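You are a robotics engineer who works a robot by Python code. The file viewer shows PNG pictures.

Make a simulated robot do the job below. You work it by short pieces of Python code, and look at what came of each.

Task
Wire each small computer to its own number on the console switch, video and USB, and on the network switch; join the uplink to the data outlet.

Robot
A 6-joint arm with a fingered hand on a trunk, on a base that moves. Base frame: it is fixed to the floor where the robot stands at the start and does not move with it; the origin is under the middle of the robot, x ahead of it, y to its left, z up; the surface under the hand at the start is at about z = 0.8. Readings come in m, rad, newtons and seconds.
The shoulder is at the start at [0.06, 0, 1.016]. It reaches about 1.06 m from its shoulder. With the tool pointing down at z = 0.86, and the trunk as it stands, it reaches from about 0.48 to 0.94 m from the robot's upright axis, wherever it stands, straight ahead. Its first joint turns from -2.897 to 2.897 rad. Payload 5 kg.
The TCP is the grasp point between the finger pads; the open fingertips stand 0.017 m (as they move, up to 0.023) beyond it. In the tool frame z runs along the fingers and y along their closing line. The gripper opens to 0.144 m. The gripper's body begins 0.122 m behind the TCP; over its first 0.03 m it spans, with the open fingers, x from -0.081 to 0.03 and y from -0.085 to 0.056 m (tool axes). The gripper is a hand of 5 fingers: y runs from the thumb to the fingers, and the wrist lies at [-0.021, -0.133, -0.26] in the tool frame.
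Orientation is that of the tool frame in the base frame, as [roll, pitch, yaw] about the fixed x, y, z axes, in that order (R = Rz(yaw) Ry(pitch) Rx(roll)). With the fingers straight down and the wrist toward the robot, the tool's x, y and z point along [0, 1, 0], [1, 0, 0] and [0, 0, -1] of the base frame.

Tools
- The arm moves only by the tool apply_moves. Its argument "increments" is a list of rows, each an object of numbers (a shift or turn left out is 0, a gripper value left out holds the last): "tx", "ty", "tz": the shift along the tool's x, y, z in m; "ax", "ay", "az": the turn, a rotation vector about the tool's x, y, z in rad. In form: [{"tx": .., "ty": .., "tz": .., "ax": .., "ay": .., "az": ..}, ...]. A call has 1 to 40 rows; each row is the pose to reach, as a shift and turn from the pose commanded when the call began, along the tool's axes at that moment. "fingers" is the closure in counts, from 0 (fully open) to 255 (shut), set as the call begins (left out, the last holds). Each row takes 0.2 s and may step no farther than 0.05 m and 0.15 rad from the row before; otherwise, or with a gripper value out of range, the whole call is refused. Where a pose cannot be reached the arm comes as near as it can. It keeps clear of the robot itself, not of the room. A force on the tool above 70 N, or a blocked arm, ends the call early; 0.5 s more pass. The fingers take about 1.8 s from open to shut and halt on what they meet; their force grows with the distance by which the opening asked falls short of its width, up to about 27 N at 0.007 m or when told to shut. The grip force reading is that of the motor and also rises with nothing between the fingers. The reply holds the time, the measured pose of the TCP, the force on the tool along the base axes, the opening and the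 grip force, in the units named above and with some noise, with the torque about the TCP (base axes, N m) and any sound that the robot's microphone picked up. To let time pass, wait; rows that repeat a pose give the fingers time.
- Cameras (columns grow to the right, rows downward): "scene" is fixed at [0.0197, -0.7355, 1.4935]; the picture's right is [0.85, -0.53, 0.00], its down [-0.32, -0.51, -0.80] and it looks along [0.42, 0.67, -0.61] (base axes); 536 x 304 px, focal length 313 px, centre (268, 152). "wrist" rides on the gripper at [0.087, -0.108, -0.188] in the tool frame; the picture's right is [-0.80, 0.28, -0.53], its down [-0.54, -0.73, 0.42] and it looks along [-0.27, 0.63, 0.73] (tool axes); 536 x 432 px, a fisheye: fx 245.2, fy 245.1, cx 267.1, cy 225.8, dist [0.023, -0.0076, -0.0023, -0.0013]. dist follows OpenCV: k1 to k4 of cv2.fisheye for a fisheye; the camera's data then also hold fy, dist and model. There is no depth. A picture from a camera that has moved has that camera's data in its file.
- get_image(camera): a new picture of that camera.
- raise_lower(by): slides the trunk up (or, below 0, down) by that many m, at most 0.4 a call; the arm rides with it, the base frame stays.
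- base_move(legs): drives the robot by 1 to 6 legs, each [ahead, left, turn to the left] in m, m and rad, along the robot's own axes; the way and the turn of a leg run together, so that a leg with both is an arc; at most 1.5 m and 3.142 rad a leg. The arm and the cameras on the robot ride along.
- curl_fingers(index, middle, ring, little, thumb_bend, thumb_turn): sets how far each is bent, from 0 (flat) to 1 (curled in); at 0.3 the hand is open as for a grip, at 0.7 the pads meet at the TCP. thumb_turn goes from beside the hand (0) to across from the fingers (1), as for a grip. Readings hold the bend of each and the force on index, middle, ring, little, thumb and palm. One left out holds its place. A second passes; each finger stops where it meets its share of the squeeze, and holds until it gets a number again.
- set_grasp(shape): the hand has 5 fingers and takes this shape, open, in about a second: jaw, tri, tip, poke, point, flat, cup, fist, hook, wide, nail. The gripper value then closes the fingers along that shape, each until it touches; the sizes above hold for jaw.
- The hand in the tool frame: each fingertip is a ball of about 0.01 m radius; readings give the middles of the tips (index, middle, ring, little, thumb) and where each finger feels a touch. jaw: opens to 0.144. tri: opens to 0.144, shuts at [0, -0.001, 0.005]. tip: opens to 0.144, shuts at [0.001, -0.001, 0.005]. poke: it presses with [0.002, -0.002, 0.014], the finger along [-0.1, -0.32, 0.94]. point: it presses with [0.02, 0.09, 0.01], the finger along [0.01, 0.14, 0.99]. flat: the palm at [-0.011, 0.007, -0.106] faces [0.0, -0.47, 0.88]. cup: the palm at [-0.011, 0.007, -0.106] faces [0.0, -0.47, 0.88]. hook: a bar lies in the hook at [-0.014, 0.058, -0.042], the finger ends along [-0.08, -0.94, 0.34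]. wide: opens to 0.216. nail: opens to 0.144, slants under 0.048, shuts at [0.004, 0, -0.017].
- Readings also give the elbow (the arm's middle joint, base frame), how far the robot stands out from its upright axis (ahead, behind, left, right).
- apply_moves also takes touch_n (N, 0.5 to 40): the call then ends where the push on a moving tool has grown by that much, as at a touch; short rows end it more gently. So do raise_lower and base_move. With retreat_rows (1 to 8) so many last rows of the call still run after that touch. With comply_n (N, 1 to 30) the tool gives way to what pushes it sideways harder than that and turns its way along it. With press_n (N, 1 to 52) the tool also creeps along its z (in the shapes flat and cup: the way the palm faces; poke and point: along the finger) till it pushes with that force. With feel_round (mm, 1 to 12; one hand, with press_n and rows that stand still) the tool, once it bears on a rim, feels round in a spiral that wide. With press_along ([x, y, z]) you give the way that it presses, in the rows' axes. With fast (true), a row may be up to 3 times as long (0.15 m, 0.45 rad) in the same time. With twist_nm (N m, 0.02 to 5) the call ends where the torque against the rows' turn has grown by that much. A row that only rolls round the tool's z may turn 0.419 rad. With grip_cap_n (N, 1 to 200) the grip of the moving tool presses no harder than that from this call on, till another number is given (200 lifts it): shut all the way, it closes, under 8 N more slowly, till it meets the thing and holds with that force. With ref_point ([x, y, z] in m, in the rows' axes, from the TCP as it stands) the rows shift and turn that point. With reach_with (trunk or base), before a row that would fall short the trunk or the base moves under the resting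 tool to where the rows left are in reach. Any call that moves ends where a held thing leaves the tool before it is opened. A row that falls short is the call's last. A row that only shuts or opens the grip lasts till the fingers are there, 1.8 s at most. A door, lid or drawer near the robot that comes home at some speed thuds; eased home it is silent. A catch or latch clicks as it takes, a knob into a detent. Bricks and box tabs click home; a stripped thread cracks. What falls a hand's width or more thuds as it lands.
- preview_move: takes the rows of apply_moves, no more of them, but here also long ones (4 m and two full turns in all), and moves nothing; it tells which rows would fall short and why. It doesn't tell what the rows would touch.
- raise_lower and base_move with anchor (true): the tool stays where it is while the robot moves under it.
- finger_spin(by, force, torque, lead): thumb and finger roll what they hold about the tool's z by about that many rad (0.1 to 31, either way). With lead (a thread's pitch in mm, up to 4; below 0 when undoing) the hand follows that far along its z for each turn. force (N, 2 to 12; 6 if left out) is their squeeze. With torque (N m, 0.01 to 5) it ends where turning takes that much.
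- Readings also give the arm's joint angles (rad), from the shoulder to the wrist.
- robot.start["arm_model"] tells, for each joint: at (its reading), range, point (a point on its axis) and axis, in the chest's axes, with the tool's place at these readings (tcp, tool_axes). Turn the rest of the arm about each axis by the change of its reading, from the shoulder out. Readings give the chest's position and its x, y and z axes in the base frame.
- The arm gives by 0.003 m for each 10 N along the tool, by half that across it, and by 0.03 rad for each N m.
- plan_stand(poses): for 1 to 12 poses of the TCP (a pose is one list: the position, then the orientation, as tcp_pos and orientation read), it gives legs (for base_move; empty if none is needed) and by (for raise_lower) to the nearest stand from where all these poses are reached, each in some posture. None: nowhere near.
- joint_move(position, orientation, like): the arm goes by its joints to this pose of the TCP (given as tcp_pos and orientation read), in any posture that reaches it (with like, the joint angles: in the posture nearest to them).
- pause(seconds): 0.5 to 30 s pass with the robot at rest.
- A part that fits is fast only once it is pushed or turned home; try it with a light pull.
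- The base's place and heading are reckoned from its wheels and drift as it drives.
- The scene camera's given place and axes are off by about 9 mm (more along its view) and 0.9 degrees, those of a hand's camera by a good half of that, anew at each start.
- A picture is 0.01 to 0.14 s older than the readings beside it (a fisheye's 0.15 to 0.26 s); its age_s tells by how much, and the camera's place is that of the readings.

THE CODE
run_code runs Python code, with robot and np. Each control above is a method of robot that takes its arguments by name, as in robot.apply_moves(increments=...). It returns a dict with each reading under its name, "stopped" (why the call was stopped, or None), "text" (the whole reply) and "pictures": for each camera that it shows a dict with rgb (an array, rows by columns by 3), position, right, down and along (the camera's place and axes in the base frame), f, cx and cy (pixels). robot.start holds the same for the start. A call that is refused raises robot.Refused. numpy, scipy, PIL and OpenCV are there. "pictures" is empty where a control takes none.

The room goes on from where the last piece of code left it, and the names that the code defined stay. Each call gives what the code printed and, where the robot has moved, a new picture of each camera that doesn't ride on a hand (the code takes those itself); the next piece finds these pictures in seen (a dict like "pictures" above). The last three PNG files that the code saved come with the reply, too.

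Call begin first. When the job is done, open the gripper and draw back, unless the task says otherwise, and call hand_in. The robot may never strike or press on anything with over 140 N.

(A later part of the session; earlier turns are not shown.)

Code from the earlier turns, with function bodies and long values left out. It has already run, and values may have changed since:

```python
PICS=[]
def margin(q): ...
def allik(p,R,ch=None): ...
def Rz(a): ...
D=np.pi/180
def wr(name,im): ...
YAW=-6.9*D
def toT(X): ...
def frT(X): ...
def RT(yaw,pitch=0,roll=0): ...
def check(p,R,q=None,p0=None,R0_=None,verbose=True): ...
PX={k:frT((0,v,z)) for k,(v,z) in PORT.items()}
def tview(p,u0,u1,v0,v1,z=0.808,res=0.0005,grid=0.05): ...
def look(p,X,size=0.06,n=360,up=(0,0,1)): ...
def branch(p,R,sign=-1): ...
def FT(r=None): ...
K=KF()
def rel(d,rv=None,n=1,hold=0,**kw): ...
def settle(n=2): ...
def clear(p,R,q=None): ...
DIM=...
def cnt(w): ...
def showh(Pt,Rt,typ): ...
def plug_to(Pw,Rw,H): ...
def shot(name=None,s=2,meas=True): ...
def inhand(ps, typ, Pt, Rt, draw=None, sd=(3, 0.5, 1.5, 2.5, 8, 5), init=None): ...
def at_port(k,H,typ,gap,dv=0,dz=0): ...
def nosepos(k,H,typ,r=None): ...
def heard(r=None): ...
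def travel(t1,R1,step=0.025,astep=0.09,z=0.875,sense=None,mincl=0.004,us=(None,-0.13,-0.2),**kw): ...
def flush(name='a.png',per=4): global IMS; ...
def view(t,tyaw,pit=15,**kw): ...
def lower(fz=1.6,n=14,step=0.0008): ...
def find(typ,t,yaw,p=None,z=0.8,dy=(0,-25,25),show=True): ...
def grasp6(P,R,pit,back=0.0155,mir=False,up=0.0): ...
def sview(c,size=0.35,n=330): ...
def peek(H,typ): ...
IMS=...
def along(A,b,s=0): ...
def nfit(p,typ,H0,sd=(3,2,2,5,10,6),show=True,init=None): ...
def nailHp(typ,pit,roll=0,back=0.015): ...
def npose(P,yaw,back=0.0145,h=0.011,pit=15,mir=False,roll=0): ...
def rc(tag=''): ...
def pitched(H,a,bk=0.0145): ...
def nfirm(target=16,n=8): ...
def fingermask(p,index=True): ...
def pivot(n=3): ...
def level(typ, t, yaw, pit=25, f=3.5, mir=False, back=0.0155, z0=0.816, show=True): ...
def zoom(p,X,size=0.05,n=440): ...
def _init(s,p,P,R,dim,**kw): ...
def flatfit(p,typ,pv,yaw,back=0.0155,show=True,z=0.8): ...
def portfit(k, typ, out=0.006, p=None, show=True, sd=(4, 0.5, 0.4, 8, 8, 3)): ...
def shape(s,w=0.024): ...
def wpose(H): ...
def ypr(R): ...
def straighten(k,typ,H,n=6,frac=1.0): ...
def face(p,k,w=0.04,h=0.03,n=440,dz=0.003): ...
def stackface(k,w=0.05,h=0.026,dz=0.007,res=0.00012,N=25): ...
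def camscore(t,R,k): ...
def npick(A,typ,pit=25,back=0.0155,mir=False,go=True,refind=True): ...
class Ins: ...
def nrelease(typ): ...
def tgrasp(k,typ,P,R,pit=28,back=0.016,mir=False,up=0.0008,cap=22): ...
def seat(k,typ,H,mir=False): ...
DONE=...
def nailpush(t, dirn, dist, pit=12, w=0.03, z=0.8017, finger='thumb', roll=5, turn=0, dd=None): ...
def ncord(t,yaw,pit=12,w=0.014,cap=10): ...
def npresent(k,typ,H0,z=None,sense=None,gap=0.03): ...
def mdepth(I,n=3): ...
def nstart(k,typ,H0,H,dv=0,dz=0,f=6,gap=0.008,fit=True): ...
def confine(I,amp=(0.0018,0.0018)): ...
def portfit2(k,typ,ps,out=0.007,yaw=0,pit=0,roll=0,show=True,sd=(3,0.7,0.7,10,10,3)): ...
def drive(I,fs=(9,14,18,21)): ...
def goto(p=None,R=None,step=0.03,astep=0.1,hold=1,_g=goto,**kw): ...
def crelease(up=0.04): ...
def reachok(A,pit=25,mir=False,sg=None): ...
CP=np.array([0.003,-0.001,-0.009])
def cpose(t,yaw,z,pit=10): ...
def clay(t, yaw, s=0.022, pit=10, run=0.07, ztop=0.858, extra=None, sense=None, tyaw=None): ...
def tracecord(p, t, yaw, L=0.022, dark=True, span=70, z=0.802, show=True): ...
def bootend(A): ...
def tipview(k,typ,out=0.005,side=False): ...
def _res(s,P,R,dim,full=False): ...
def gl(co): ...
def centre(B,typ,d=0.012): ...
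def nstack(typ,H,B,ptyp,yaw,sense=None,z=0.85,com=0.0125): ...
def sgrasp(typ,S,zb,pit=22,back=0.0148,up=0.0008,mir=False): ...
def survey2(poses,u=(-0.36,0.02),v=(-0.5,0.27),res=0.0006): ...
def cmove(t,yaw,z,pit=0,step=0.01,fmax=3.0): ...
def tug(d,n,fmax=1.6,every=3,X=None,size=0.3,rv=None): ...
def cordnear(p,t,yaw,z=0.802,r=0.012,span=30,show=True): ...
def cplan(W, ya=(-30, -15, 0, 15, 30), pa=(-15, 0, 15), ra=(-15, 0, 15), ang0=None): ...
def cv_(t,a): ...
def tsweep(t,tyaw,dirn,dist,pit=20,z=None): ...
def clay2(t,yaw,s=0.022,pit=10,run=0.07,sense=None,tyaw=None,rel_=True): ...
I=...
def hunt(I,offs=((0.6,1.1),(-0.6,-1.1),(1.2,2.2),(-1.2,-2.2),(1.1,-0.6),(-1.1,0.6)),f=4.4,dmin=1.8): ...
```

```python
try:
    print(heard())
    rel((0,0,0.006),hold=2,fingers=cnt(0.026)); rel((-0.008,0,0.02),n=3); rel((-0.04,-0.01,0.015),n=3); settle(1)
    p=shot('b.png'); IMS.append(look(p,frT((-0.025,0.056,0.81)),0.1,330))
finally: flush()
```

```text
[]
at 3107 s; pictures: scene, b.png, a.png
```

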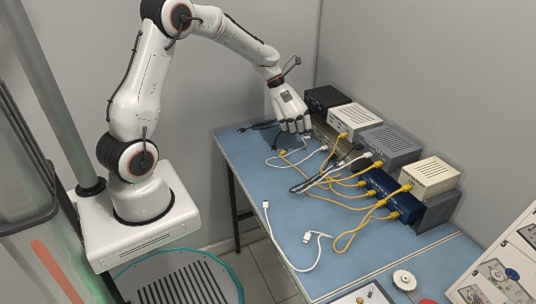

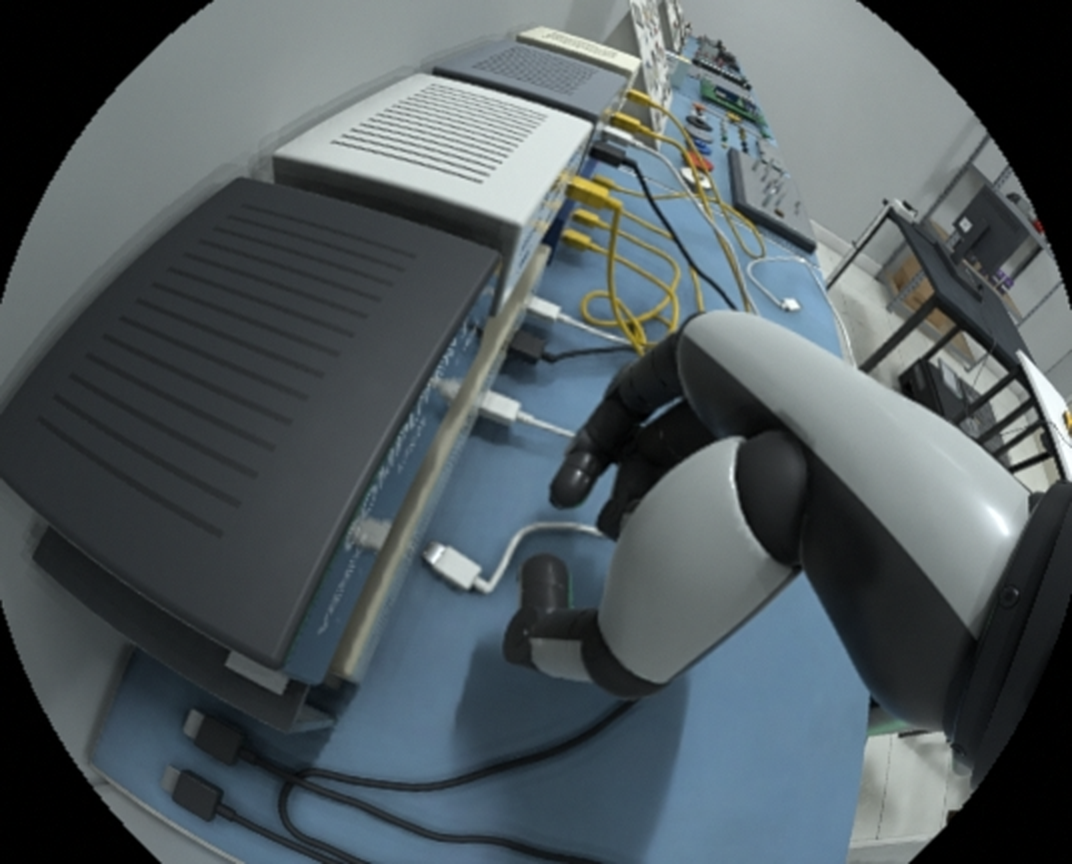

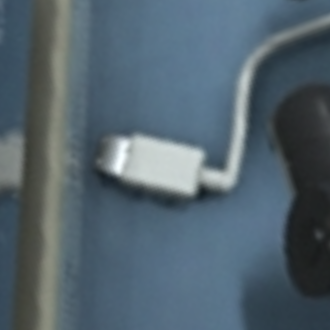

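```python
try:
    travel((-0.22,-0.05,0.88),RT(5,10),z=0.87); settle(1); p=shot()
    wr('b.png',tview(PICS[-1],-0.33,0.0,-0.2,0.12,res=0.0004,z=0.803))
finally: flush()
```

```text
at 3111 s; pictures: scene, b.png
```

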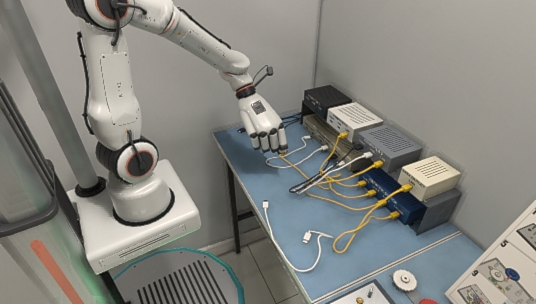

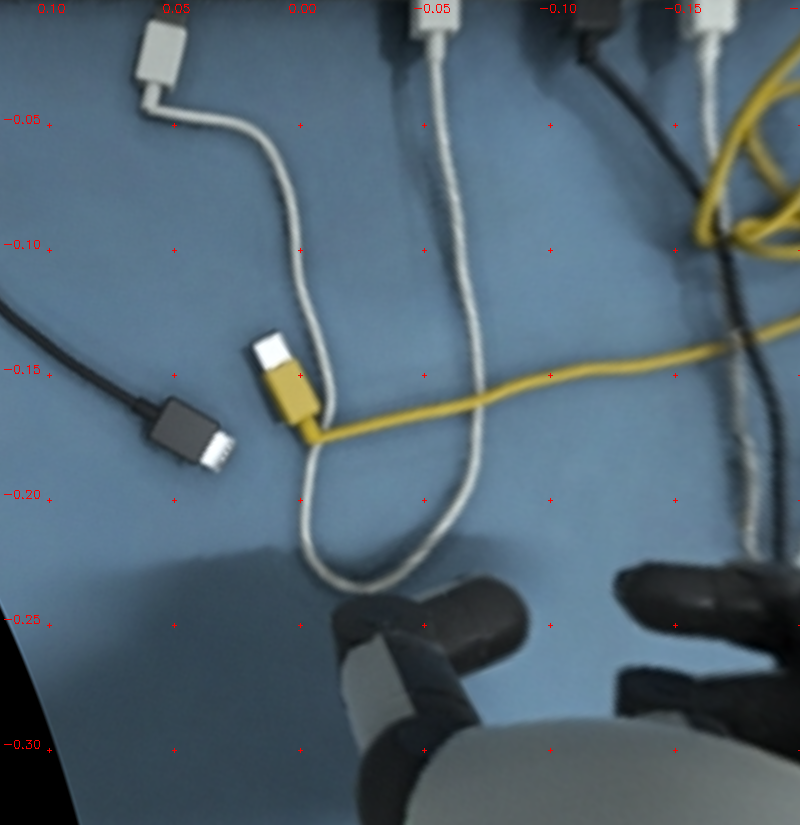

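```python
try:
    q,y=cordnear(p,(-0.212,-0.002),-2,z=0.802,r=0.005,span=10)
    g,Rp=npose(frT((q[0],q[1],0.8)),y,back=-0.003,pit=10); qq=branch(g,Rp,1); print(np.round(qq,2),margin(qq),clear(g+[0,0,0.02],Rp,qq))
    ncord(q,y,pit=10); rel((0,0,0.004))
    X=frT((-0.12,0.0,0.805))
    tug(np.array([-0.004,-0.012,0]),4,X=X,size=0.26,every=2)
    tug(np.array([-0.010,-0.009,0]),3,X=X,size=0.26,every=3)
finally: flush()
```

```text
cord at [-0.2119 -0.0035] heading 4 score 123
[-0.39  0.27  0.    2.2  -1.12  1.18  2.31] 0.36153253068863256 {'table': np.float64(-0.0), 'dev': np.float64(0.141), 'wall': np.float64(0.075), 'back': np.float64(0.267)}
ball h 10.4
cord w 0.0001 ff 2.0 1.5 F [-1.5 -0.7  3.7] [[-4.1, -4.8, 9.1], [-5.2, 9.4, 10.5]] [[6.2, 7.0, -15.2], [3.9, -10.1, -17.6]]
cord up w 0.0001 ff 0.0 0.0 F [ 0.3 -0.5  0.2] None [[6.2, 7.0, -15.2], [2.4, -9.1, -16.1]]
[-0.212 -0.015  0.808] [ 0.2 -0.3 -0.2]
[-0.216 -0.027  0.809] [-0.1 -0.2 -0.2]
[-0.22  -0.039  0.809] [ 0.3  0.1 -0.3]
[-0.224 -0.051  0.809] [-0.1  0.   0. ]
[-0.234 -0.06   0.809] [-0.1 -0.3 -0. ]
[-0.244 -0.069  0.809] [-0.1 -0.2  0. ]
[-0.254 -0.078  0.809] [0.3 0.  0. ]
at 3137 s; pictures: scene, a.png
```

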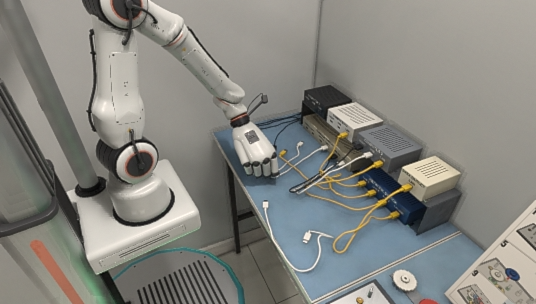

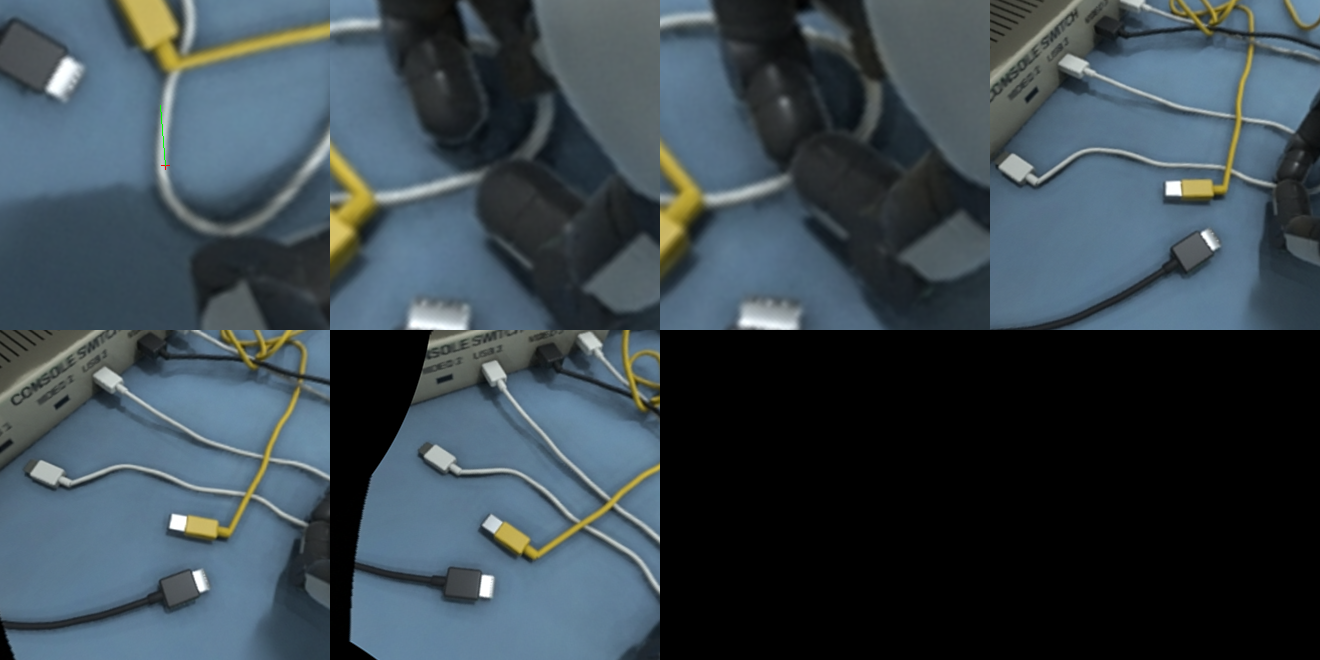

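```python
try:
    tug(np.array([-0.003,-0.012,0]),3,X=X,size=0.26,every=3,fmax=1.2)
    p=shot(); wr('b.png',tview(PICS[-1],-0.3,0.0,-0.2,0.1,res=0.0004,z=0.803))
finally: flush()
```

```text
[-0.257 -0.089  0.809] [ 0.4 -0.2 -0.1]
[-0.26  -0.102  0.81 ] [ 0.5 -0.  -0.2]
[-0.263 -0.114  0.809] [ 2.7  1.2 -0.2]
at 3142 s; pictures: scene, b.png, a.png
```

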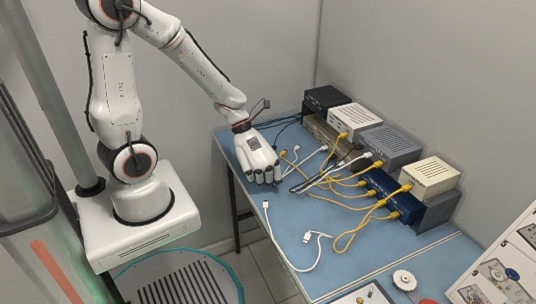

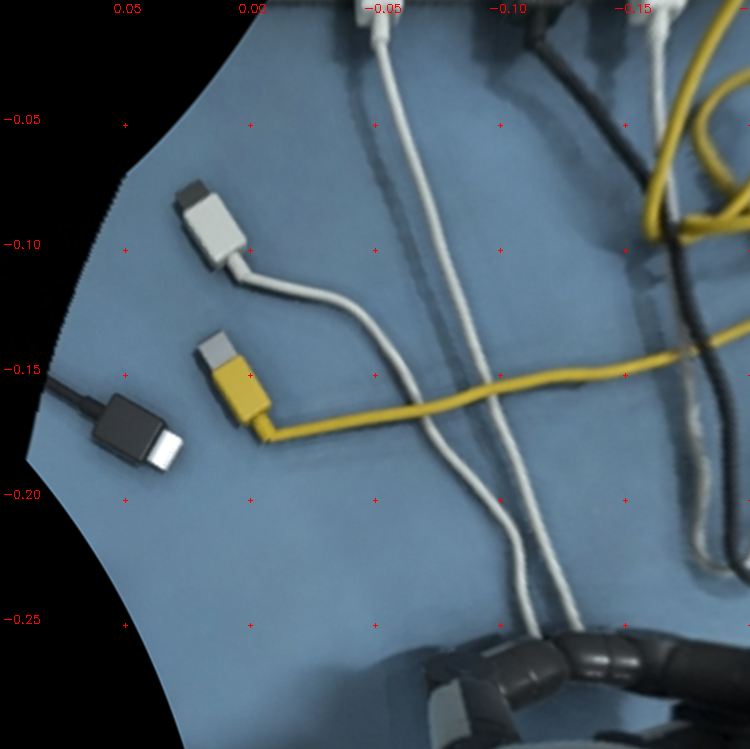

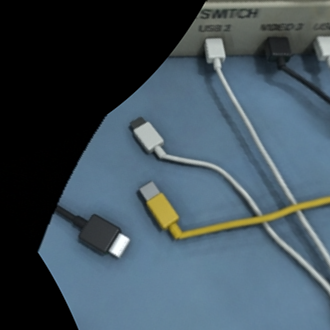

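```python
try:
    rel((0.005,0.002,-0.003),hold=1); crelease(0.045); p=view((-0.125,0.0),15,pit=15)
    A=find('U',(-0.085,0.02),30,p); B=find('L',(-0.146,0.009),27,p)
    for pit in (15,20): reachok(A,pit)
    H0=npick(A,'U',pit=18); rel((0,0,0.016),n=3,hold=1); rc('up')
    # carry over the yellow plug, but look before letting go
    yaw=5; Rb=Rz(YAW+yaw*D); Pw=centre(B,'L')+Rb@[0.0125,0,0]; Pw[2]=0.8+DIM['L'][2]+DIM['U'][2]/2
    g,Rp=plug_to(Pw,Rb,H0); goto(g+Rb@[-0.012,0.008,0.012],Rp,step=0.008,astep=0.06); goto(g+[0,0,0.008],Rp,step=0.005); settle(1)
    p=shot(); IMS.append(look(p,Pw-[0,0,0.005],0.14,330)); rc()
finally: flush()
```

```text
find U [-0.0881  0.0172  0.804 ] yaw 39.3 [0.2]
find L [-0.148   0.0089  0.8056] yaw 29.1 [0.12]
reach 15 (array([-0.21,  0.29,  0.  ,  2.2 , -1.45,  0.62,  2.26]), np.float64(0.37), {'table': -0.0, 'dev': 0.059, 'wall': 0.12, 'back': 0.192})
reach 20 (array([-0.19,  0.28,  0.  ,  2.26, -1.63,  0.56,  2.51]), np.float64(0.31), {'table': 0.0, 'dev': 0.062, 'wall': 0.13, 'back': 0.195})
find U [-0.0878  0.017   0.804 ] yaw 37.4 [0.03]
ball h 11.5
down w 0.0271 ff 1.4 3.3 F [-0.7  0.2  3.8] [[-5.8, -7.3, 9.0], [-5.6, 8.2, 11.1]] [[2.9, 23.3, -16.1], [2.9, -23.9, -18.4]]
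shut w 0.0095 ff 17.9 19.3 F [-0.7  0.3  3.9] [[-4.9, -7.3, 6.3], [-3.8, 8.7, 7.4]] [[5.2, 13.4, -16.2], [4.2, -18.2, -17.3]]
  nose [24.8 -2.4 -2.3] roll -0.0 yaw 1.5 pitch 18.0 contacts in plug [[-16.3, -8.1, 2.1], [-16.1, 7.7, 1.1]]
up w 0.0075 ff 7.3 6.7 F [ 0.8 -0.4 -0.1] [[-1.1, -6.8, 2.8], [-1.5, 7.3, 4.8]] [[3.9, 13.0, -14.6], [3.6, -17.7, -17.0]]
 w 0.0073 ff 8.1 9.3 F [ 0.2 -0.2  0.1] [[-5.0, -6.8, 5.7], [-4.5, 8.0, 11.0]] [[3.9, 13.0, -14.6], [3.6, -17.7, -17.0]]
at 3173 s; pictures: scene, a.png
```

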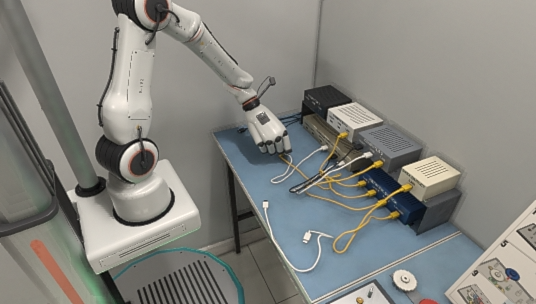

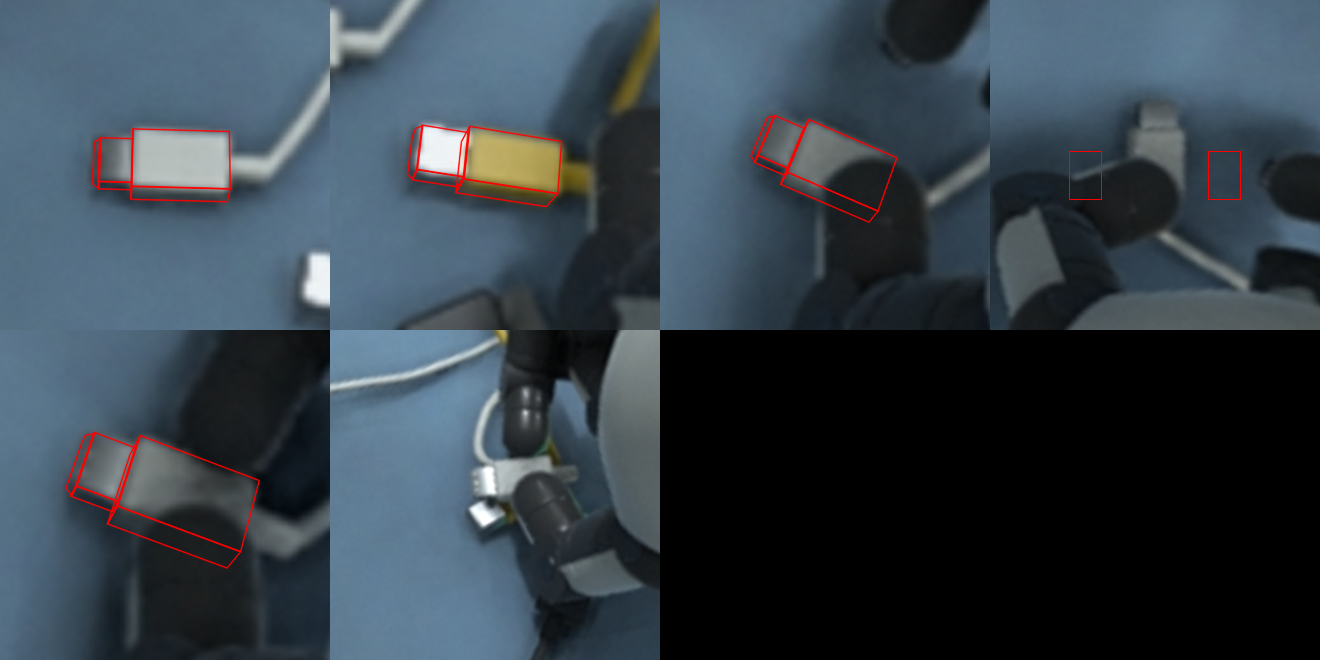

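```python
try:
    W=lambda d:g+Rz(YAW)@np.array(d)
    goto(W((-0.012,-0.018,0.06)),Rp,step=0.008); IMS.append(look(shot(),Pw+[0,0,0.01],0.16,330))
    goto(W((-0.025,0.0,0.035)),Rp,step=0.008); goto(W((-0.018,0.012,0.016)),Rp,step=0.006); IMS.append(look(shot(),Pw,0.16,330))
    goto(W((0,0,0.008)),Rp,step=0.005); settle(1)
    p=shot(); IMS.append(look(p,Pw-[0,0,0.005],0.14,330)); rc()
finally: flush()
```

```text
w 0.0069 ff 7.1 8.0 F [-0.   0.2  0. ] [[-5.8, -7.3, 7.1], [-5.1, 7.8, 10.5]] [[5.1, 12.9, -15.1], [3.6, -17.7, -17.0]]
at 3182 s; pictures: scene, a.png
```

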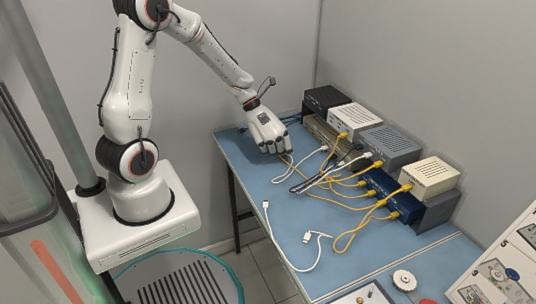

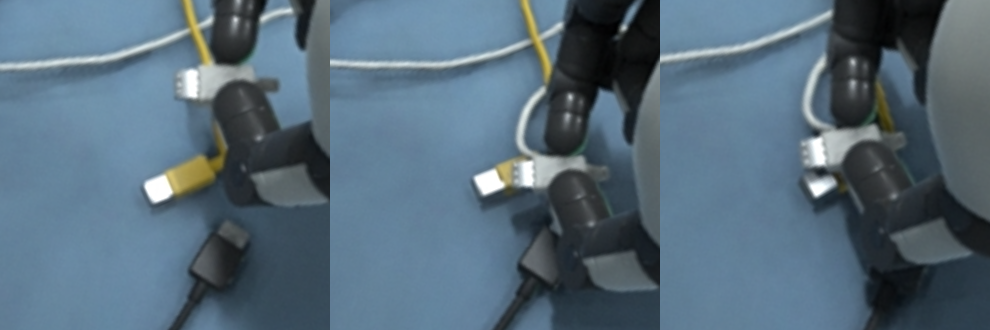

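```python
try:
    yaw=68; Rb=Rz(YAW+yaw*D); Pw=centre(B,'L')+Rb@[0.0125,0,0]; Pw[2]=0.8+DIM['L'][2]+DIM['U'][2]/2
    g,Rp=plug_to(Pw,Rb,H0); qq=check(g+[0,0,0.012],Rp)
    if qq[1]>0.05 and qq[2]<0.4:
        goto(g+[0,0,0.012],Rp,step=0.006,astep=0.06); settle(1); p=shot(); IMS.append(look(p,Pw-[0,0,0.005],0.14,330)); rc()
        H=inhand([PICS[-1]],'U',*H0,IMS,sd=(0.8,0.5,1.2,1.5,3,3)); showh(*H,'U'); sview(toT(Pw),0.2)
finally: flush()
```

```text
q [-0.    0.05  0.    2.46 -2.26  0.14  2.8 ] margin 0.10 jump 0.20 err 0.0001 {'table': -0.001, 'dev': 0.101, 'wall': 0.08, 'back': 0.234}
 w 0.0075 ff 7.7 8.4 F [-0.2  0.2 -0.5] [[-4.1, -7.3, 6.6], [-5.5, 8.2, 11.1]] [[4.9, 13.6, -15.3], [4.0, -18.3, -18.0]]
  nose [25.4 -2.2 -1.7] roll -0.3 yaw 0.0 pitch 17.1 contacts in plug [[-16.5, -8.5, -0.6], [-18.2, 7.9, -2.9]]
at 3188 s; pictures: scene, a.png
```

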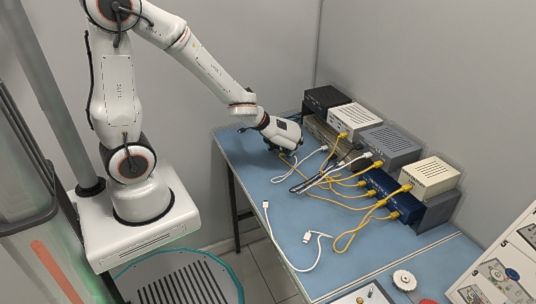

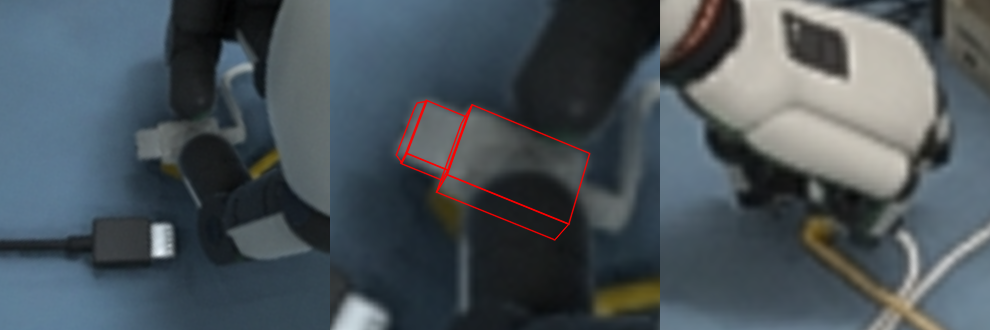

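```python
try:
    for yw in (58,62,68):
        for pit in (15,20):
            gg,RR=grasp6(Pw,Rz(YAW+yw*D),pit,back=0.0148,up=0.0015); qq=branch(gg,RR,1); print(yw,pit,None if qq is None else (np.round(qq,2),round(margin(qq),2),clear(gg,RR,qq)))
    yaw=62; Rb=Rz(YAW+yaw*D); Pw=centre(B,'L')+Rb@[0.0115,0,0]; Pw[2]=0.8+DIM['L'][2]+DIM['U'][2]/2
    g,Rp=plug_to(Pw,Rb,H); goto(g+[0,0,0.004],Rp,step=0.004); lower(fz=1.3,n=10); print('stack z %.1f'%((K.p-g)[2]*1e3),np.round(FT(),1))
    p=shot(); IMS.append(look(p,Pw-[0,0,0.005],0.1,330)); rc()
finally: flush()
```

```text
58 15 (array([-0.11,  0.04,  0.  ,  2.44, -1.59,  0.33,  2.2 ]), np.float64(0.12), {'table': np.float64(0.007), 'dev': np.float64(0.109), 'wall': np.float64(0.146), 'back': np.float64(0.242)})
58 20 (array([-0.06,  0.03,  0.  ,  2.49, -1.97,  0.26,  2.64]), np.float64(0.08), {'table': np.float64(0.007), 'dev': np.float64(0.112), 'wall': np.float64(0.162), 'back': np.float64(0.245)})
62 15 (array([-0.07,  0.04,  0.  ,  2.45, -1.64,  0.26,  2.21]), np.float64(0.12), {'table': np.float64(0.007), 'dev': np.float64(0.106), 'wall': np.float64(0.152), 'back': np.float64(0.239)})
62 20 (array([-0.02,  0.03,  0.  ,  2.49, -2.18,  0.19,  2.8 ]), np.float64(0.08), {'table': np.float64(0.007), 'dev': np.float64(0.108), 'wall': np.float64(0.168), 'back': np.float64(0.241)})
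68 15 (array([-0.02,  0.04,  0.  ,  2.44, -1.79,  0.15,  2.29]), np.float64(0.12), {'table': np.float64(0.007), 'dev': np.float64(0.101), 'wall': np.float64(0.161), 'back': np.float64(0.234)})
68 20 (array([ 0.04,  0.04,  0.  ,  2.48, -2.86,  0.12, -2.9 ]), np.float64(0.0), {'table': np.float64(0.007), 'dev': np.float64(0.103), 'wall': np.float64(0.178), 'back': np.float64(0.236)})
stack z 1.7 [-0.4  0.2  1.4]
 w 0.0082 ff 8.4 8.7 F [-0.  -0.2  1.4] [[-3.8, -7.2, 6.3], [-4.9, 8.7, 11.1]] [[4.9, 13.6, -15.3], [4.3, -18.8, -17.9]]
at 3192 s; pictures: scene, a.png
```

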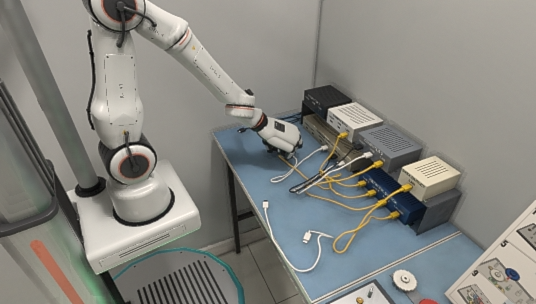

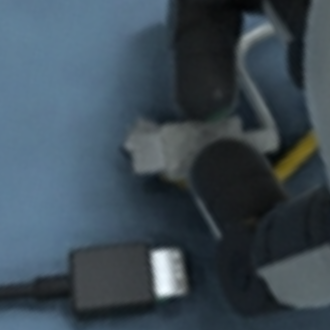

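```python
try:
    rel((0,0,0.0003),hold=1,fingers=255,grip_cap_n=3); rel((0,0,0),hold=3,fingers=cnt(DIM['U'][1]+0.004)); rel((0,0,0),hold=2,fingers=cnt(DIM['U'][1]+0.010)); IMS.append(look(shot(),Pw-[0,0,0.005],0.1,330)); rel((0,0,0.035),n=5,hold=1)
    shape('tip',DIM['U'][1]+0.01); S=find('U',toT(Pw)[:2],62,shot(),z=0.8112)
finally: flush()
```

```text
find U [-0.1528  0.0146  0.8152] yaw 58.6 [0.07]
at 3202 s; pictures: scene, a.png
```

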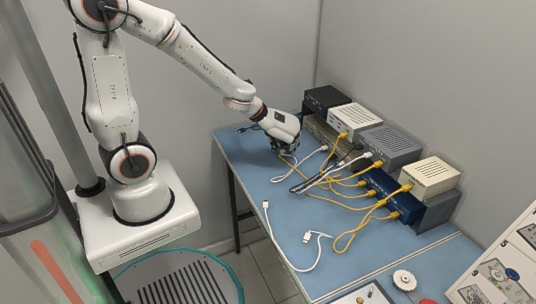

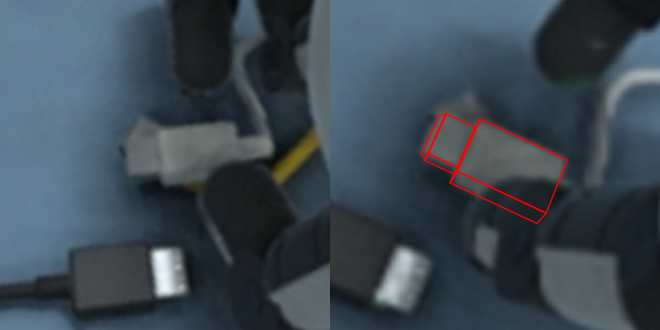

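```python
try:
    H0,H=sgrasp('U',S,0.8112,pit=18,up=0.0016)
    g,Rp=at_port('C2U',H0,'U',0.03,0,0.004); q=branch(g,Rp,1); print(np.round(q,2),margin(q),clear(g,Rp,q))
    g,Rp=at_port('C2U',H0,'U',-0.009); q=branch(g,Rp,1); print(np.round(q,2),margin(q),clear(g,Rp,q))
finally: flush()
```

```text
see U [-0.152   0.0152  0.8152] yaw 57.8 [0.2]
tgrasp w 0.0128 ff 7.5 7.6 F [-0.1  0.2  0.2] [[0.0, -6.9, -0.9], [1.7, 9.1, 0.7]] [[0.9, 15.3, 5.4], [-0.4, -16.5, 4.0]]
  nose [22.3 -1.  13.4] roll 0.0 yaw 0.0 pitch 18.0 contacts in plug [[-14.1, -9.4, 1.9], [-13.7, 6.4, 1.8]]
firm w 0.0118 ff 18.6 18.7 F [ 0.3  0.4 -0.2] [[0.3, -7.0, -0.6], [0.4, 7.7, 0.1]] [[0.8, 15.0, 4.9], [0.1, -16.0, 3.8]]
  nose [22.1 -0.3 12.8] roll 0.1 yaw 1.1 pitch 18.8 contacts in plug [[-13.1, -7.4, 0.3], [-14.6, 8.2, 1.7]]
[-0.11  0.26  0.    1.82 -1.17  1.29  1.95] 0.7445475436981916 {'table': np.float64(0.128), 'dev': np.float64(0.045), 'wall': np.float64(0.156), 'back': np.float64(0.134)}
[-0.09  0.36  0.    1.69 -1.16  1.3   1.91] 0.8760545799027883 {'table': np.float64(0.124), 'dev': np.float64(0.006), 'wall': np.float64(0.156), 'back': np.float64(0.095)}
at 3215 s; pictures: scene, a.png
```

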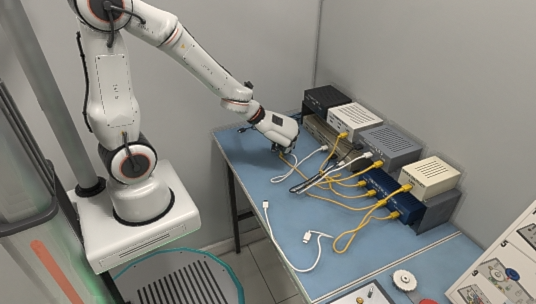

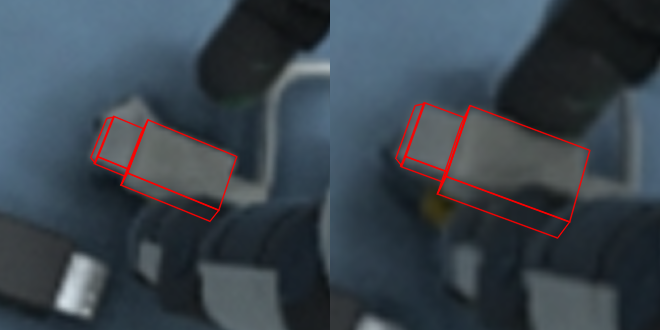

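```python
try:
    goto(frT((-0.11,-0.03,0.86)),RT(20,18),step=0.015,astep=0.07)
    H=npresent('C2U','U',H0,z=0.93)
    I=nstart('C2U','U',H0,H,gap=0.005); print('depth',I.depth())
finally: flush()
```

```text
at C2U w 0.0118 ff 18.8 18.8 F [-0.5  0.2  0.4] [[0.0, -4.9, -0.3], [-0.3, 9.1, -0.2]] [[0.8, 15.0, 4.9], [1.1, -16.0, 4.1]]
  nose [22.3  0.2 13.6] roll 1.3 yaw 1.5 pitch 19.2 contacts in plug [[-14.5, -9.1, 1.2], [-13.9, 8.1, 2.2]]
  nose [22.2 -0.5 12.7] roll 2.6 yaw 2.4 pitch 16.9 contacts in plug [[-14.4, -8.2, 1.8], [-13.5, 7.8, 1.9]]
  nose [21.9 -1.1 12.4] roll 1.9 yaw 5.3 pitch 19.1 contacts in plug [[-13.9, -8.3, -0.2], [-12.2, 7.8, 0.7]]
 x [-0.5  0.   0. ] a [0. 0. 0.] F [-0.1  0.1  0. ] d -0.5 ff 18.9 18.9
 x [0.7 0.  0. ] a [0. 0. 0.] F [-0.9 -0.3 -0.9] d 0.3 ff 19.3 18.7
 x [ 1.9  0.  -0.3] a [0. 0. 0.] F [-1.7  0.1 -0.2] d 1.2 ff 19.1 19.0
 x [ 3.1  0.  -0.3] a [0. 0. 0.] F [-3.4 -0.8 -0.3] d 1.6 ff 19.5 19.0
 x [ 4.3 -0.2 -0.3] a [0. 0. 0.] F [-4.9 -0.4  0.1] d 2.1 ff 19.3 18.8
 x [ 4.8 -0.2 -0.3] a [0. 0. 0.] F [-5.3 -0.3 -0.1] d 2.4 ff 19.2 18.8
nose [ 3.5  0.9 -1.6]
 w 0.0108 ff 19.2 18.8 F [-5.3 -0.4  0.1] [[0.6, -5.9, -1.4], [0.9, 7.2, -0.1]] [[0.4, 15.2, 6.3], [-0.2, -14.7, 4.2]]
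depth 2.4019883124194887
at 3231 s; pictures: scene, a.png
```

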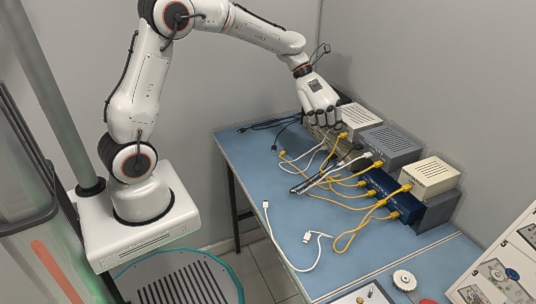

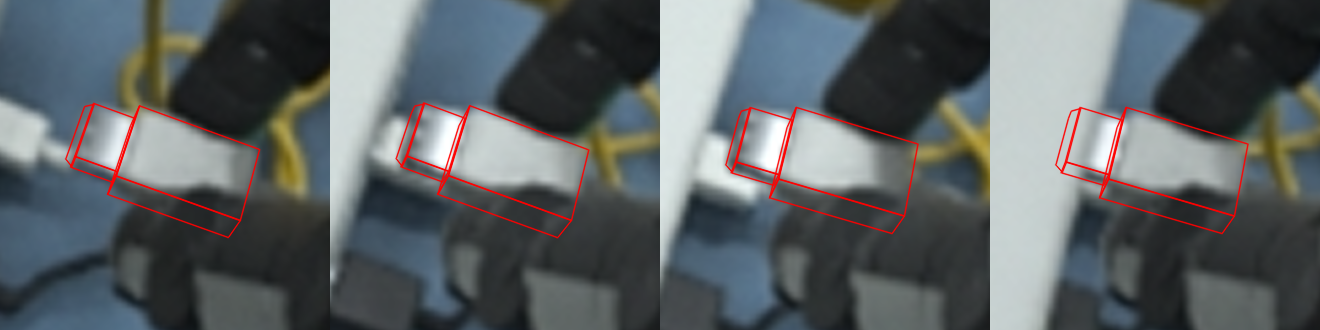

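```python
try:
    I.a[0]=3.0; I.go(); I.say(); I.press(7,step=0.0012); peek(I.H,'U')
    if I.depth()>2.8 and drive(I): seat('C2U','U',I.H); DONE.append('C2U')
finally: flush()
```

```text
x [ 4.8 -0.2 -0.3] a [3. 0. 0.] F [-4.6 -1.   0. ] d 2.7 ff 19.0 18.3
 x [ 5.9 -0.5 -0.3] a [3. 0. 0.] F [-7.3 -0.5 -0. ] d 2.6 ff 19.3 19.6
at 3233 s; pictures: scene, a.png
```

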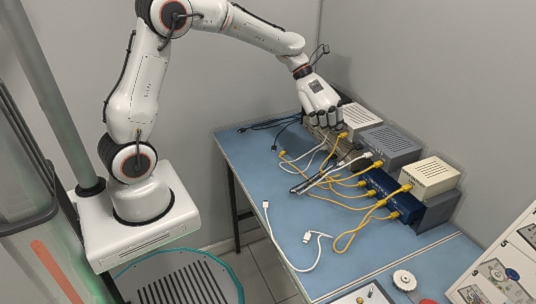

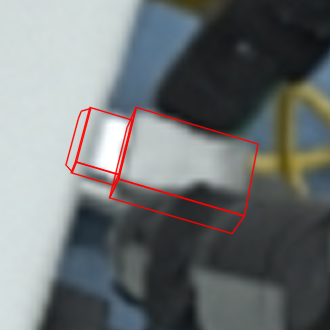

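```python
try:
    c=confine(I,amp=(0.0016,0.0016)); print(c)
    I.press(9,step=0.0012); peek(I.H,'U')
finally: flush()
```

```text
probe x [ 5.9  1.1 -0.3] a [3. 0. 0.] F [-7.6 -1.1  0.2] d 2.4 ff 20.1 19.2
probe x [ 5.9 -2.1 -0.3] a [3. 0. 0.] F [-6.7  1.4  0. ] d 2.8 ff 18.8 20.9
probe x [ 5.9 -0.4  1.3] a [3. 0. 0.] F [-6.   1.3 -0.7] d 3.2 ff 18.9 21.3
probe x [ 5.9 -0.4 -1.9] a [3. 0. 0.] F [-6.1  1.5  0.7] d 3.1 ff 18.8 20.5
[np.float64(2.571286924321043), np.float64(1.3900000000000001)]
 x [ 7.1 -0.1 -0.2] a [3. 0. 0.] F [-7.1  0.9  0.1] d 3.9 ff 19.6 20.3
 x [ 7.9  0.2 -0.2] a [3. 0. 0.] F [-7.6  0.1  0.8] d 4.5 ff 19.7 19.5
 x [ 8.5  0.2 -0. ] a [3. 0. 0.] F [-9.9 -0.  -0.2] d 4.1 ff 19.4 19.2
at 3241 s; pictures: scene, a.png
```

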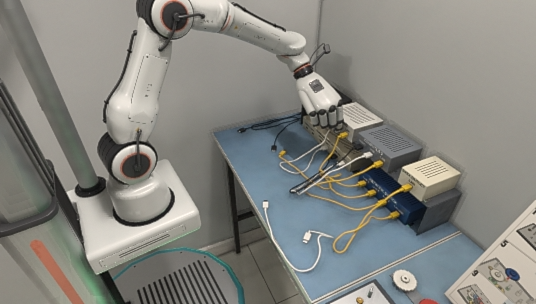

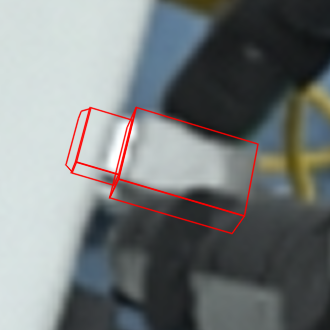

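```python
try:
    if drive(I,fs=(13,16,19)): seat('C2U','U',I.H); DONE.append('C2U')
finally: flush()
```

```text
HEARD ['heard: snap']
drive [9.6 0.7 0.4] x [13.   0.2 -0. ] a [3. 0. 0.] F [-9.8  0.3  0.1] d 8.6 ff 19.7 19.9
home [10.3 -0.2 -0.4] [-11.9  -0.1  -0. ] []
pull [ 6.5  0.1 -1.5] [ 3.7  0.2 -0.8]
portfit C2U gap -0.7 [ 0.1 -0.1] ypr [ 0.5  2.5 -0.9] [np.float64(0.319)]
at 3258 s; pictures: scene, a.png
```

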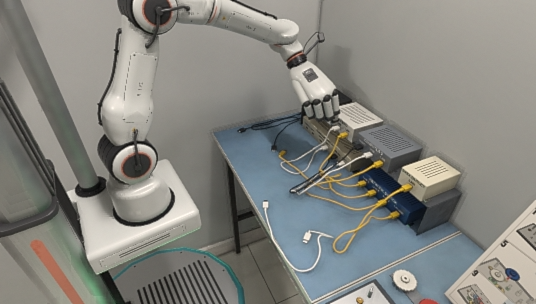

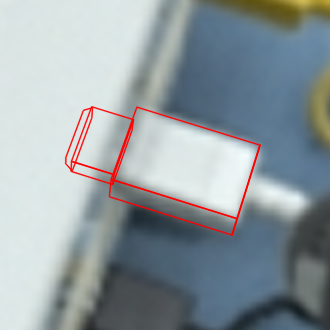

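```python
try:
    travel((-0.17,-0.03,0.96),RT(15,10),z=0.96); settle(1); p=shot('c.png')
    travel((-0.2,0.05,0.93),RT(60,0),z=0.94); settle(1); p2=shot()
    wr('b.png',np.hstack([tview(PICS[-1],-0.36,0.14,-0.1,0.28,res=0.0006,z=0.803),tview(PICS[-2],-0.36,0.14,-0.25,0.13,res=0.0006,z=0.803)]))
finally: flush()
```

```text
at 3265 s; pictures: scene, c.png, b.png
```

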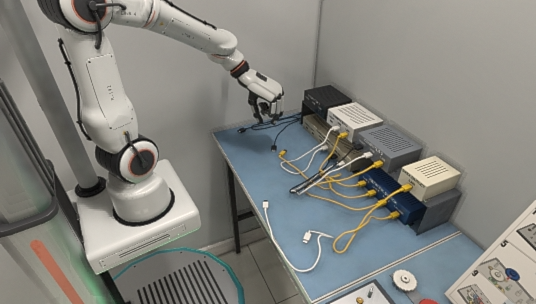

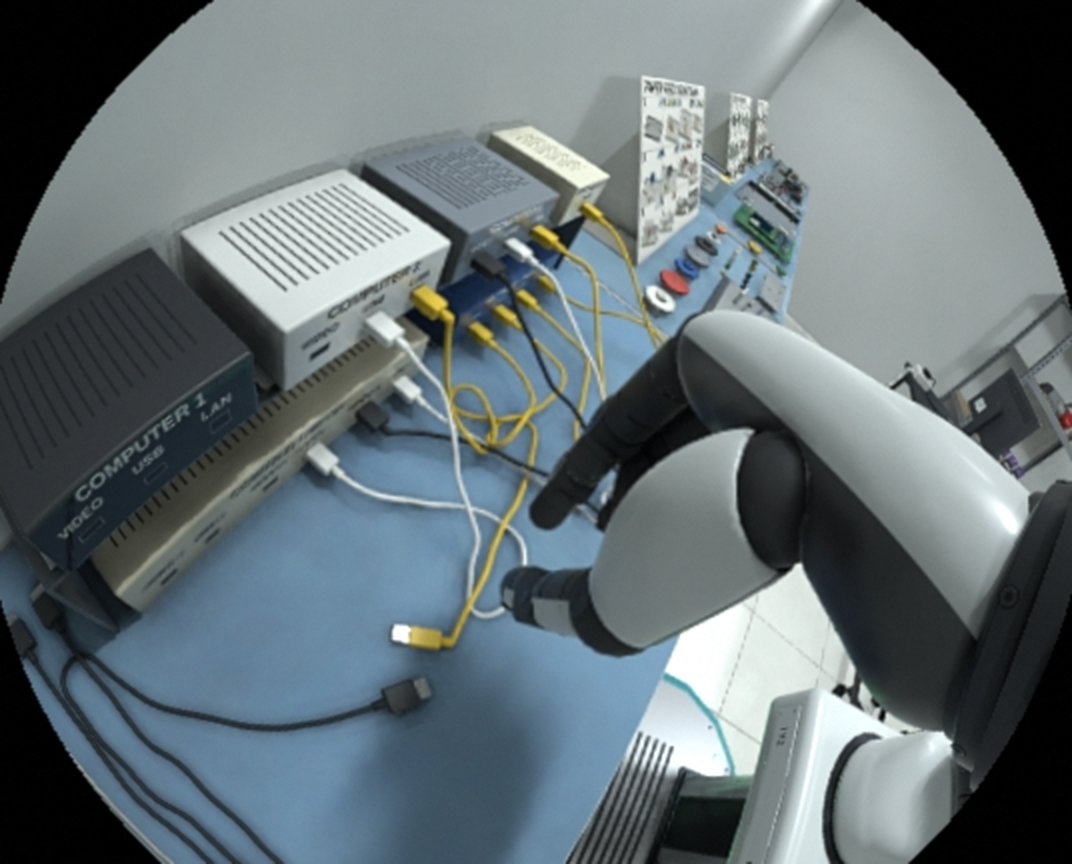

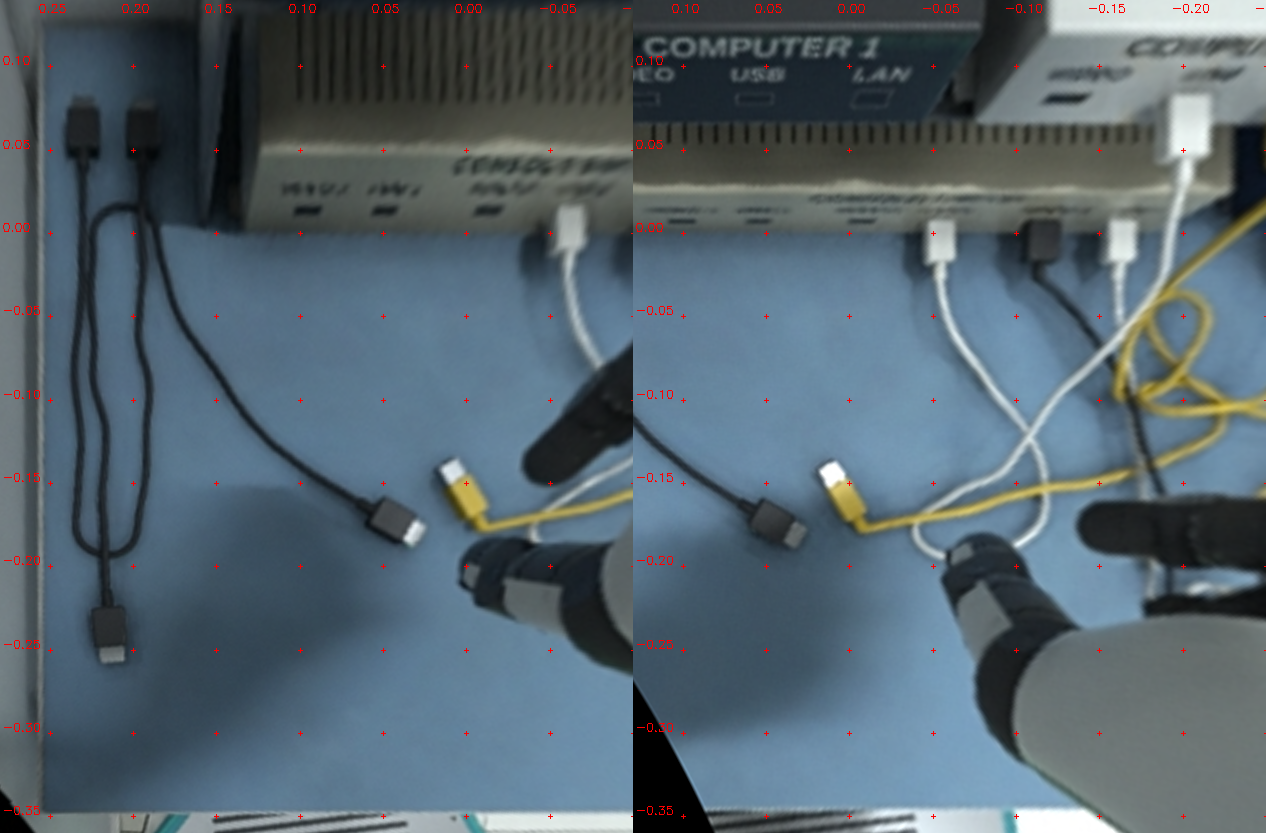

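```python
def rmap(t,pits=(0,15,30),yaws=range(-30,331,30),z=0.805):
    print(t)
    for pit in pits:
        s=''
        for y in yaws:
            g,R=cpose(t,y,z,pit); qs=[q for q in allik(g,R) if q[3]>0]
            best=[(('A' if q[5]>0 else 'B'),margin(q),min(v for k,v in clear(g+[0,0,0.02],R,q).items() if k!='table')) for q in qs]
            best=[b for b in best if b[1]>0.05 and b[2]>0.003]
            s+=' %d:%s'%(y,'/'.join('%s%.2f,%d'%(b[0],b[1],b[2]*1e3) for b in best) or '-')
        print('  pit',pit,s)
for t in ((-0.17,0.05),(-0.1,0.13),(-0.2,0.13),(-0.19,0.2),(-0.28,0.1)): rmap(t,pits=(-20,0,15,30))
```

```text
(-0.17, 0.05)
  pit -20  -30:- 0:- 30:- 60:A0.52,9/B0.37,9 90:B0.30,44/A0.30,44 120:B0.16,106/A0.16,106 150:A0.19,105/B0.19,105 180:B0.35,117/A0.14,117 210:B0.59,117 240:B0.80,46/A0.20,44 270:B0.69,5/A0.60,14 300:- 330:-
  pit 0  -30:A0.86,13 0:A0.72,12 30:A0.48,47/B0.26,49 60:B0.29,58/A0.29,58 90:B0.19,100/A0.19,100 120:A0.24,92/B0.24,92 150:A0.41,80/B0.41,80 180:B0.64,85/A0.58,85 210:B0.75,45/A0.22,47 240:B0.66,13 270:B0.52,10/A0.30,19 300:A0.63,20/B0.26,20 330:A0.86,13
  pit 15  -30:- 0:A0.53,18/B0.14,22 30:B0.28,74/A0.28,74 60:B0.13,100/A0.13,100 90:A0.15,104/B0.15,104 120:A0.33,84/B0.33,84 150:A0.59,60/B0.59,60 180:B0.83,38/A0.73,35 210:A0.36,6 240:- 270:A0.13,5 300:B0.10,12 330:-
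  pit 30  -30:- 0:B0.38,22/A0.13,22 30:B0.10,100 60:- 90:A0.14,104/B0.14,104 120:A0.43,75/B0.43,75 150:A0.77,34/B0.77,42 180:- 210:- 240:- 270:- 300:- 330:-
(-0.1, 0.13)
  pit -20  -30:- 0:- 30:- 60:- 90:- 120:B0.46,36/A0.46,36 150:A0.45,35/B0.45,35 180:B0.60,48/A0.36,48 210:B0.86,47 240:A0.07,17 270:- 300:- 330:-
  pit 0  -30:- 0:- 30:- 60:- 90:B0.48,20/A0.48,20 120:A0.51,22/B0.51,22 150:A0.67,10/B0.67,10 180:B0.84,15/A0.76,15 210:A0.36,14 240:- 270:A0.37,5 300:- 330:-
  pit 15  -30:- 0:- 30:- 60:B0.42,20/A0.42,20 90:A0.41,34/B0.41,34 120:A0.57,14/B0.57,14 150:- 180:- 210:- 240:- 270:- 300:- 330:-
  pit 30  -30:- 0:- 30:B0.41,20/A0.18,20 60:B0.27,51 90:A0.37,34/B0.37,34 120:A0.65,5/B0.65,5 150:- 180:- 210:- 240:- 270:- 300:- 330:-
(-0.2, 0.13)
  pit -20  -30:- 0:- 30:- 60:- 90:- 120:B0.19,36/A0.19,36 150:B0.16,57/A0.13,57 180:B0.28,68/A0.22,68 210:B0.51,70 240:B0.77,69/A0.08,69 270:B0.73,25/A0.47,35 300:A0.79,7/B0.60,7 330:-
  pit 0  -30:- 0:- 30:- 60:- 90:B0.21,20/A0.21,20 120:A0.21,85/B0.21,85 150:A0.34,74/B0.34,74 180:A0.56,68/B0.56,68 210:B0.78,56/A0.34,56 240:B0.70,32 270:B0.57,26/A0.17,23 300:- 330:-
  pit 15  -30:- 0:- 30:- 60:B0.16,20/A0.16,20 90:B0.12,69 120:A0.26,102/B0.25,102 150:A0.50,80/B0.50,80 180:A0.78,60/B0.78,65 210:B0.78,12/A0.49,23 240:A0.09,13 270:- 300:- 330:-
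  pit 30  -30:- 0:- 30:B0.18,20/A0.06,20 60:- 90:A0.07,121/B0.07,121 120:A0.32,105/B0.32,105 150:A0.66,64/B0.66,72 180:- 210:- 240:- 270:- 300:- 330:-
(-0.19, 0.2)
  pit -20  -30:- 0:- 30:- 60:- 90:- 120:- 150:- 180:- 210:- 240:- 270:B0.79,11/A0.37,11 300:- 330:-
  pit 0  -30:- 0:- 30:- 60:- 90:- 120:A0.32,15/B0.16,15 150:A0.44,4/B0.44,4 180:- 210:- 240:- 270:- 300:- 330:-
  pit 15  -30:- 0:- 30:- 60:- 90:- 120:A0.34,32/B0.34,32 150:A0.57,10/B0.57,10 180:- 210:- 240:- 270:- 300:- 330:-
  pit 30  -30:- 0:- 30:- 60:- 90:B0.16,51/A0.16,51 120:A0.38,38/B0.38,38 150:A0.72,15/B0.72,15 180:- 210:- 240:- 270:- 300:- 330:-
(-0.28, 0.1)
  pit -20  -30:B0.25,21 0:- 30:- 60:- 90:- 120:- 150:- 180:- 210:B0.25,100 240:B0.48,99/A0.14,99 270:B0.66,99/A0.46,101 300:A0.80,67/B0.49,80 330:B0.25,21
  pit 0  -30:- 0:- 30:- 60:B0.10,8/A0.10,8 90:- 120:- 150:A0.09,104/B0.09,104 180:A0.29,98/B0.29,98 210:B0.50,86/A0.28,86 240:B0.64,74 270:B0.49,79/A0.11,52 300:B0.27,17 330:-
  pit 15  -30:- 0:- 30:B0.12,24/A0.12,24 60:- 90:- 120:- 150:A0.24,110/B0.24,110 180:A0.49,98/B0.49,98 210:B0.71,78/A0.46,78 240:B0.60,54/A0.13,54 270:B0.41,16 300:- 330:-
  pit 30  -30:- 0:- 30:- 60:- 90:- 120:A0.08,138/B0.08,138 150:A0.39,115/B0.39,115 180:A0.69,65/B0.69,84 210:B0.77,31/A0.55,30 240:B0.63,30/A0.23,18 270:- 300:- 330:-
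at 3265 s; pictures: none, as the robot has not moved
```

```python
try:
    p=view((-0.17,0.05),60,pit=12)
    A=find('V',(-0.18,0.035),245,p); q,y=tracecord(p,bootend(A),A[1],span=40)
    ncord(q,y-180,pit=10)
    rel((-0.012,-0.012,0.03),n=4); rel((-0.006,-0.006,0.03),n=3,hold=2); IMS.append(look(shot(),K.p+K.R@CP-[0,0,0.035],0.16,330)); sview(toT(K.p)-[0,0,0.03],0.25)
finally: flush()
```

```text
find V [-0.1782  0.0357  0.8047] yaw 240.6 [0.08]
cord at [-0.1497  0.0834] heading 240 score 110
ball h 10.9
cord w 0.0 ff 0.5 3.5 F [ 0.7 -0.6  3.9] [[-0.5, 0.2, 10.0], [-4.0, 8.6, 11.2]] [[5.1, 6.9, -16.3], [2.3, -11.9, -17.8]]
cord up w 0.0 ff 0.0 0.1 F [-0.1 -0.4  0.4] None [[5.3, 7.1, -14.9], [3.0, -12.0, -17.0]]
at 3294 s; pictures: scene, a.png
```

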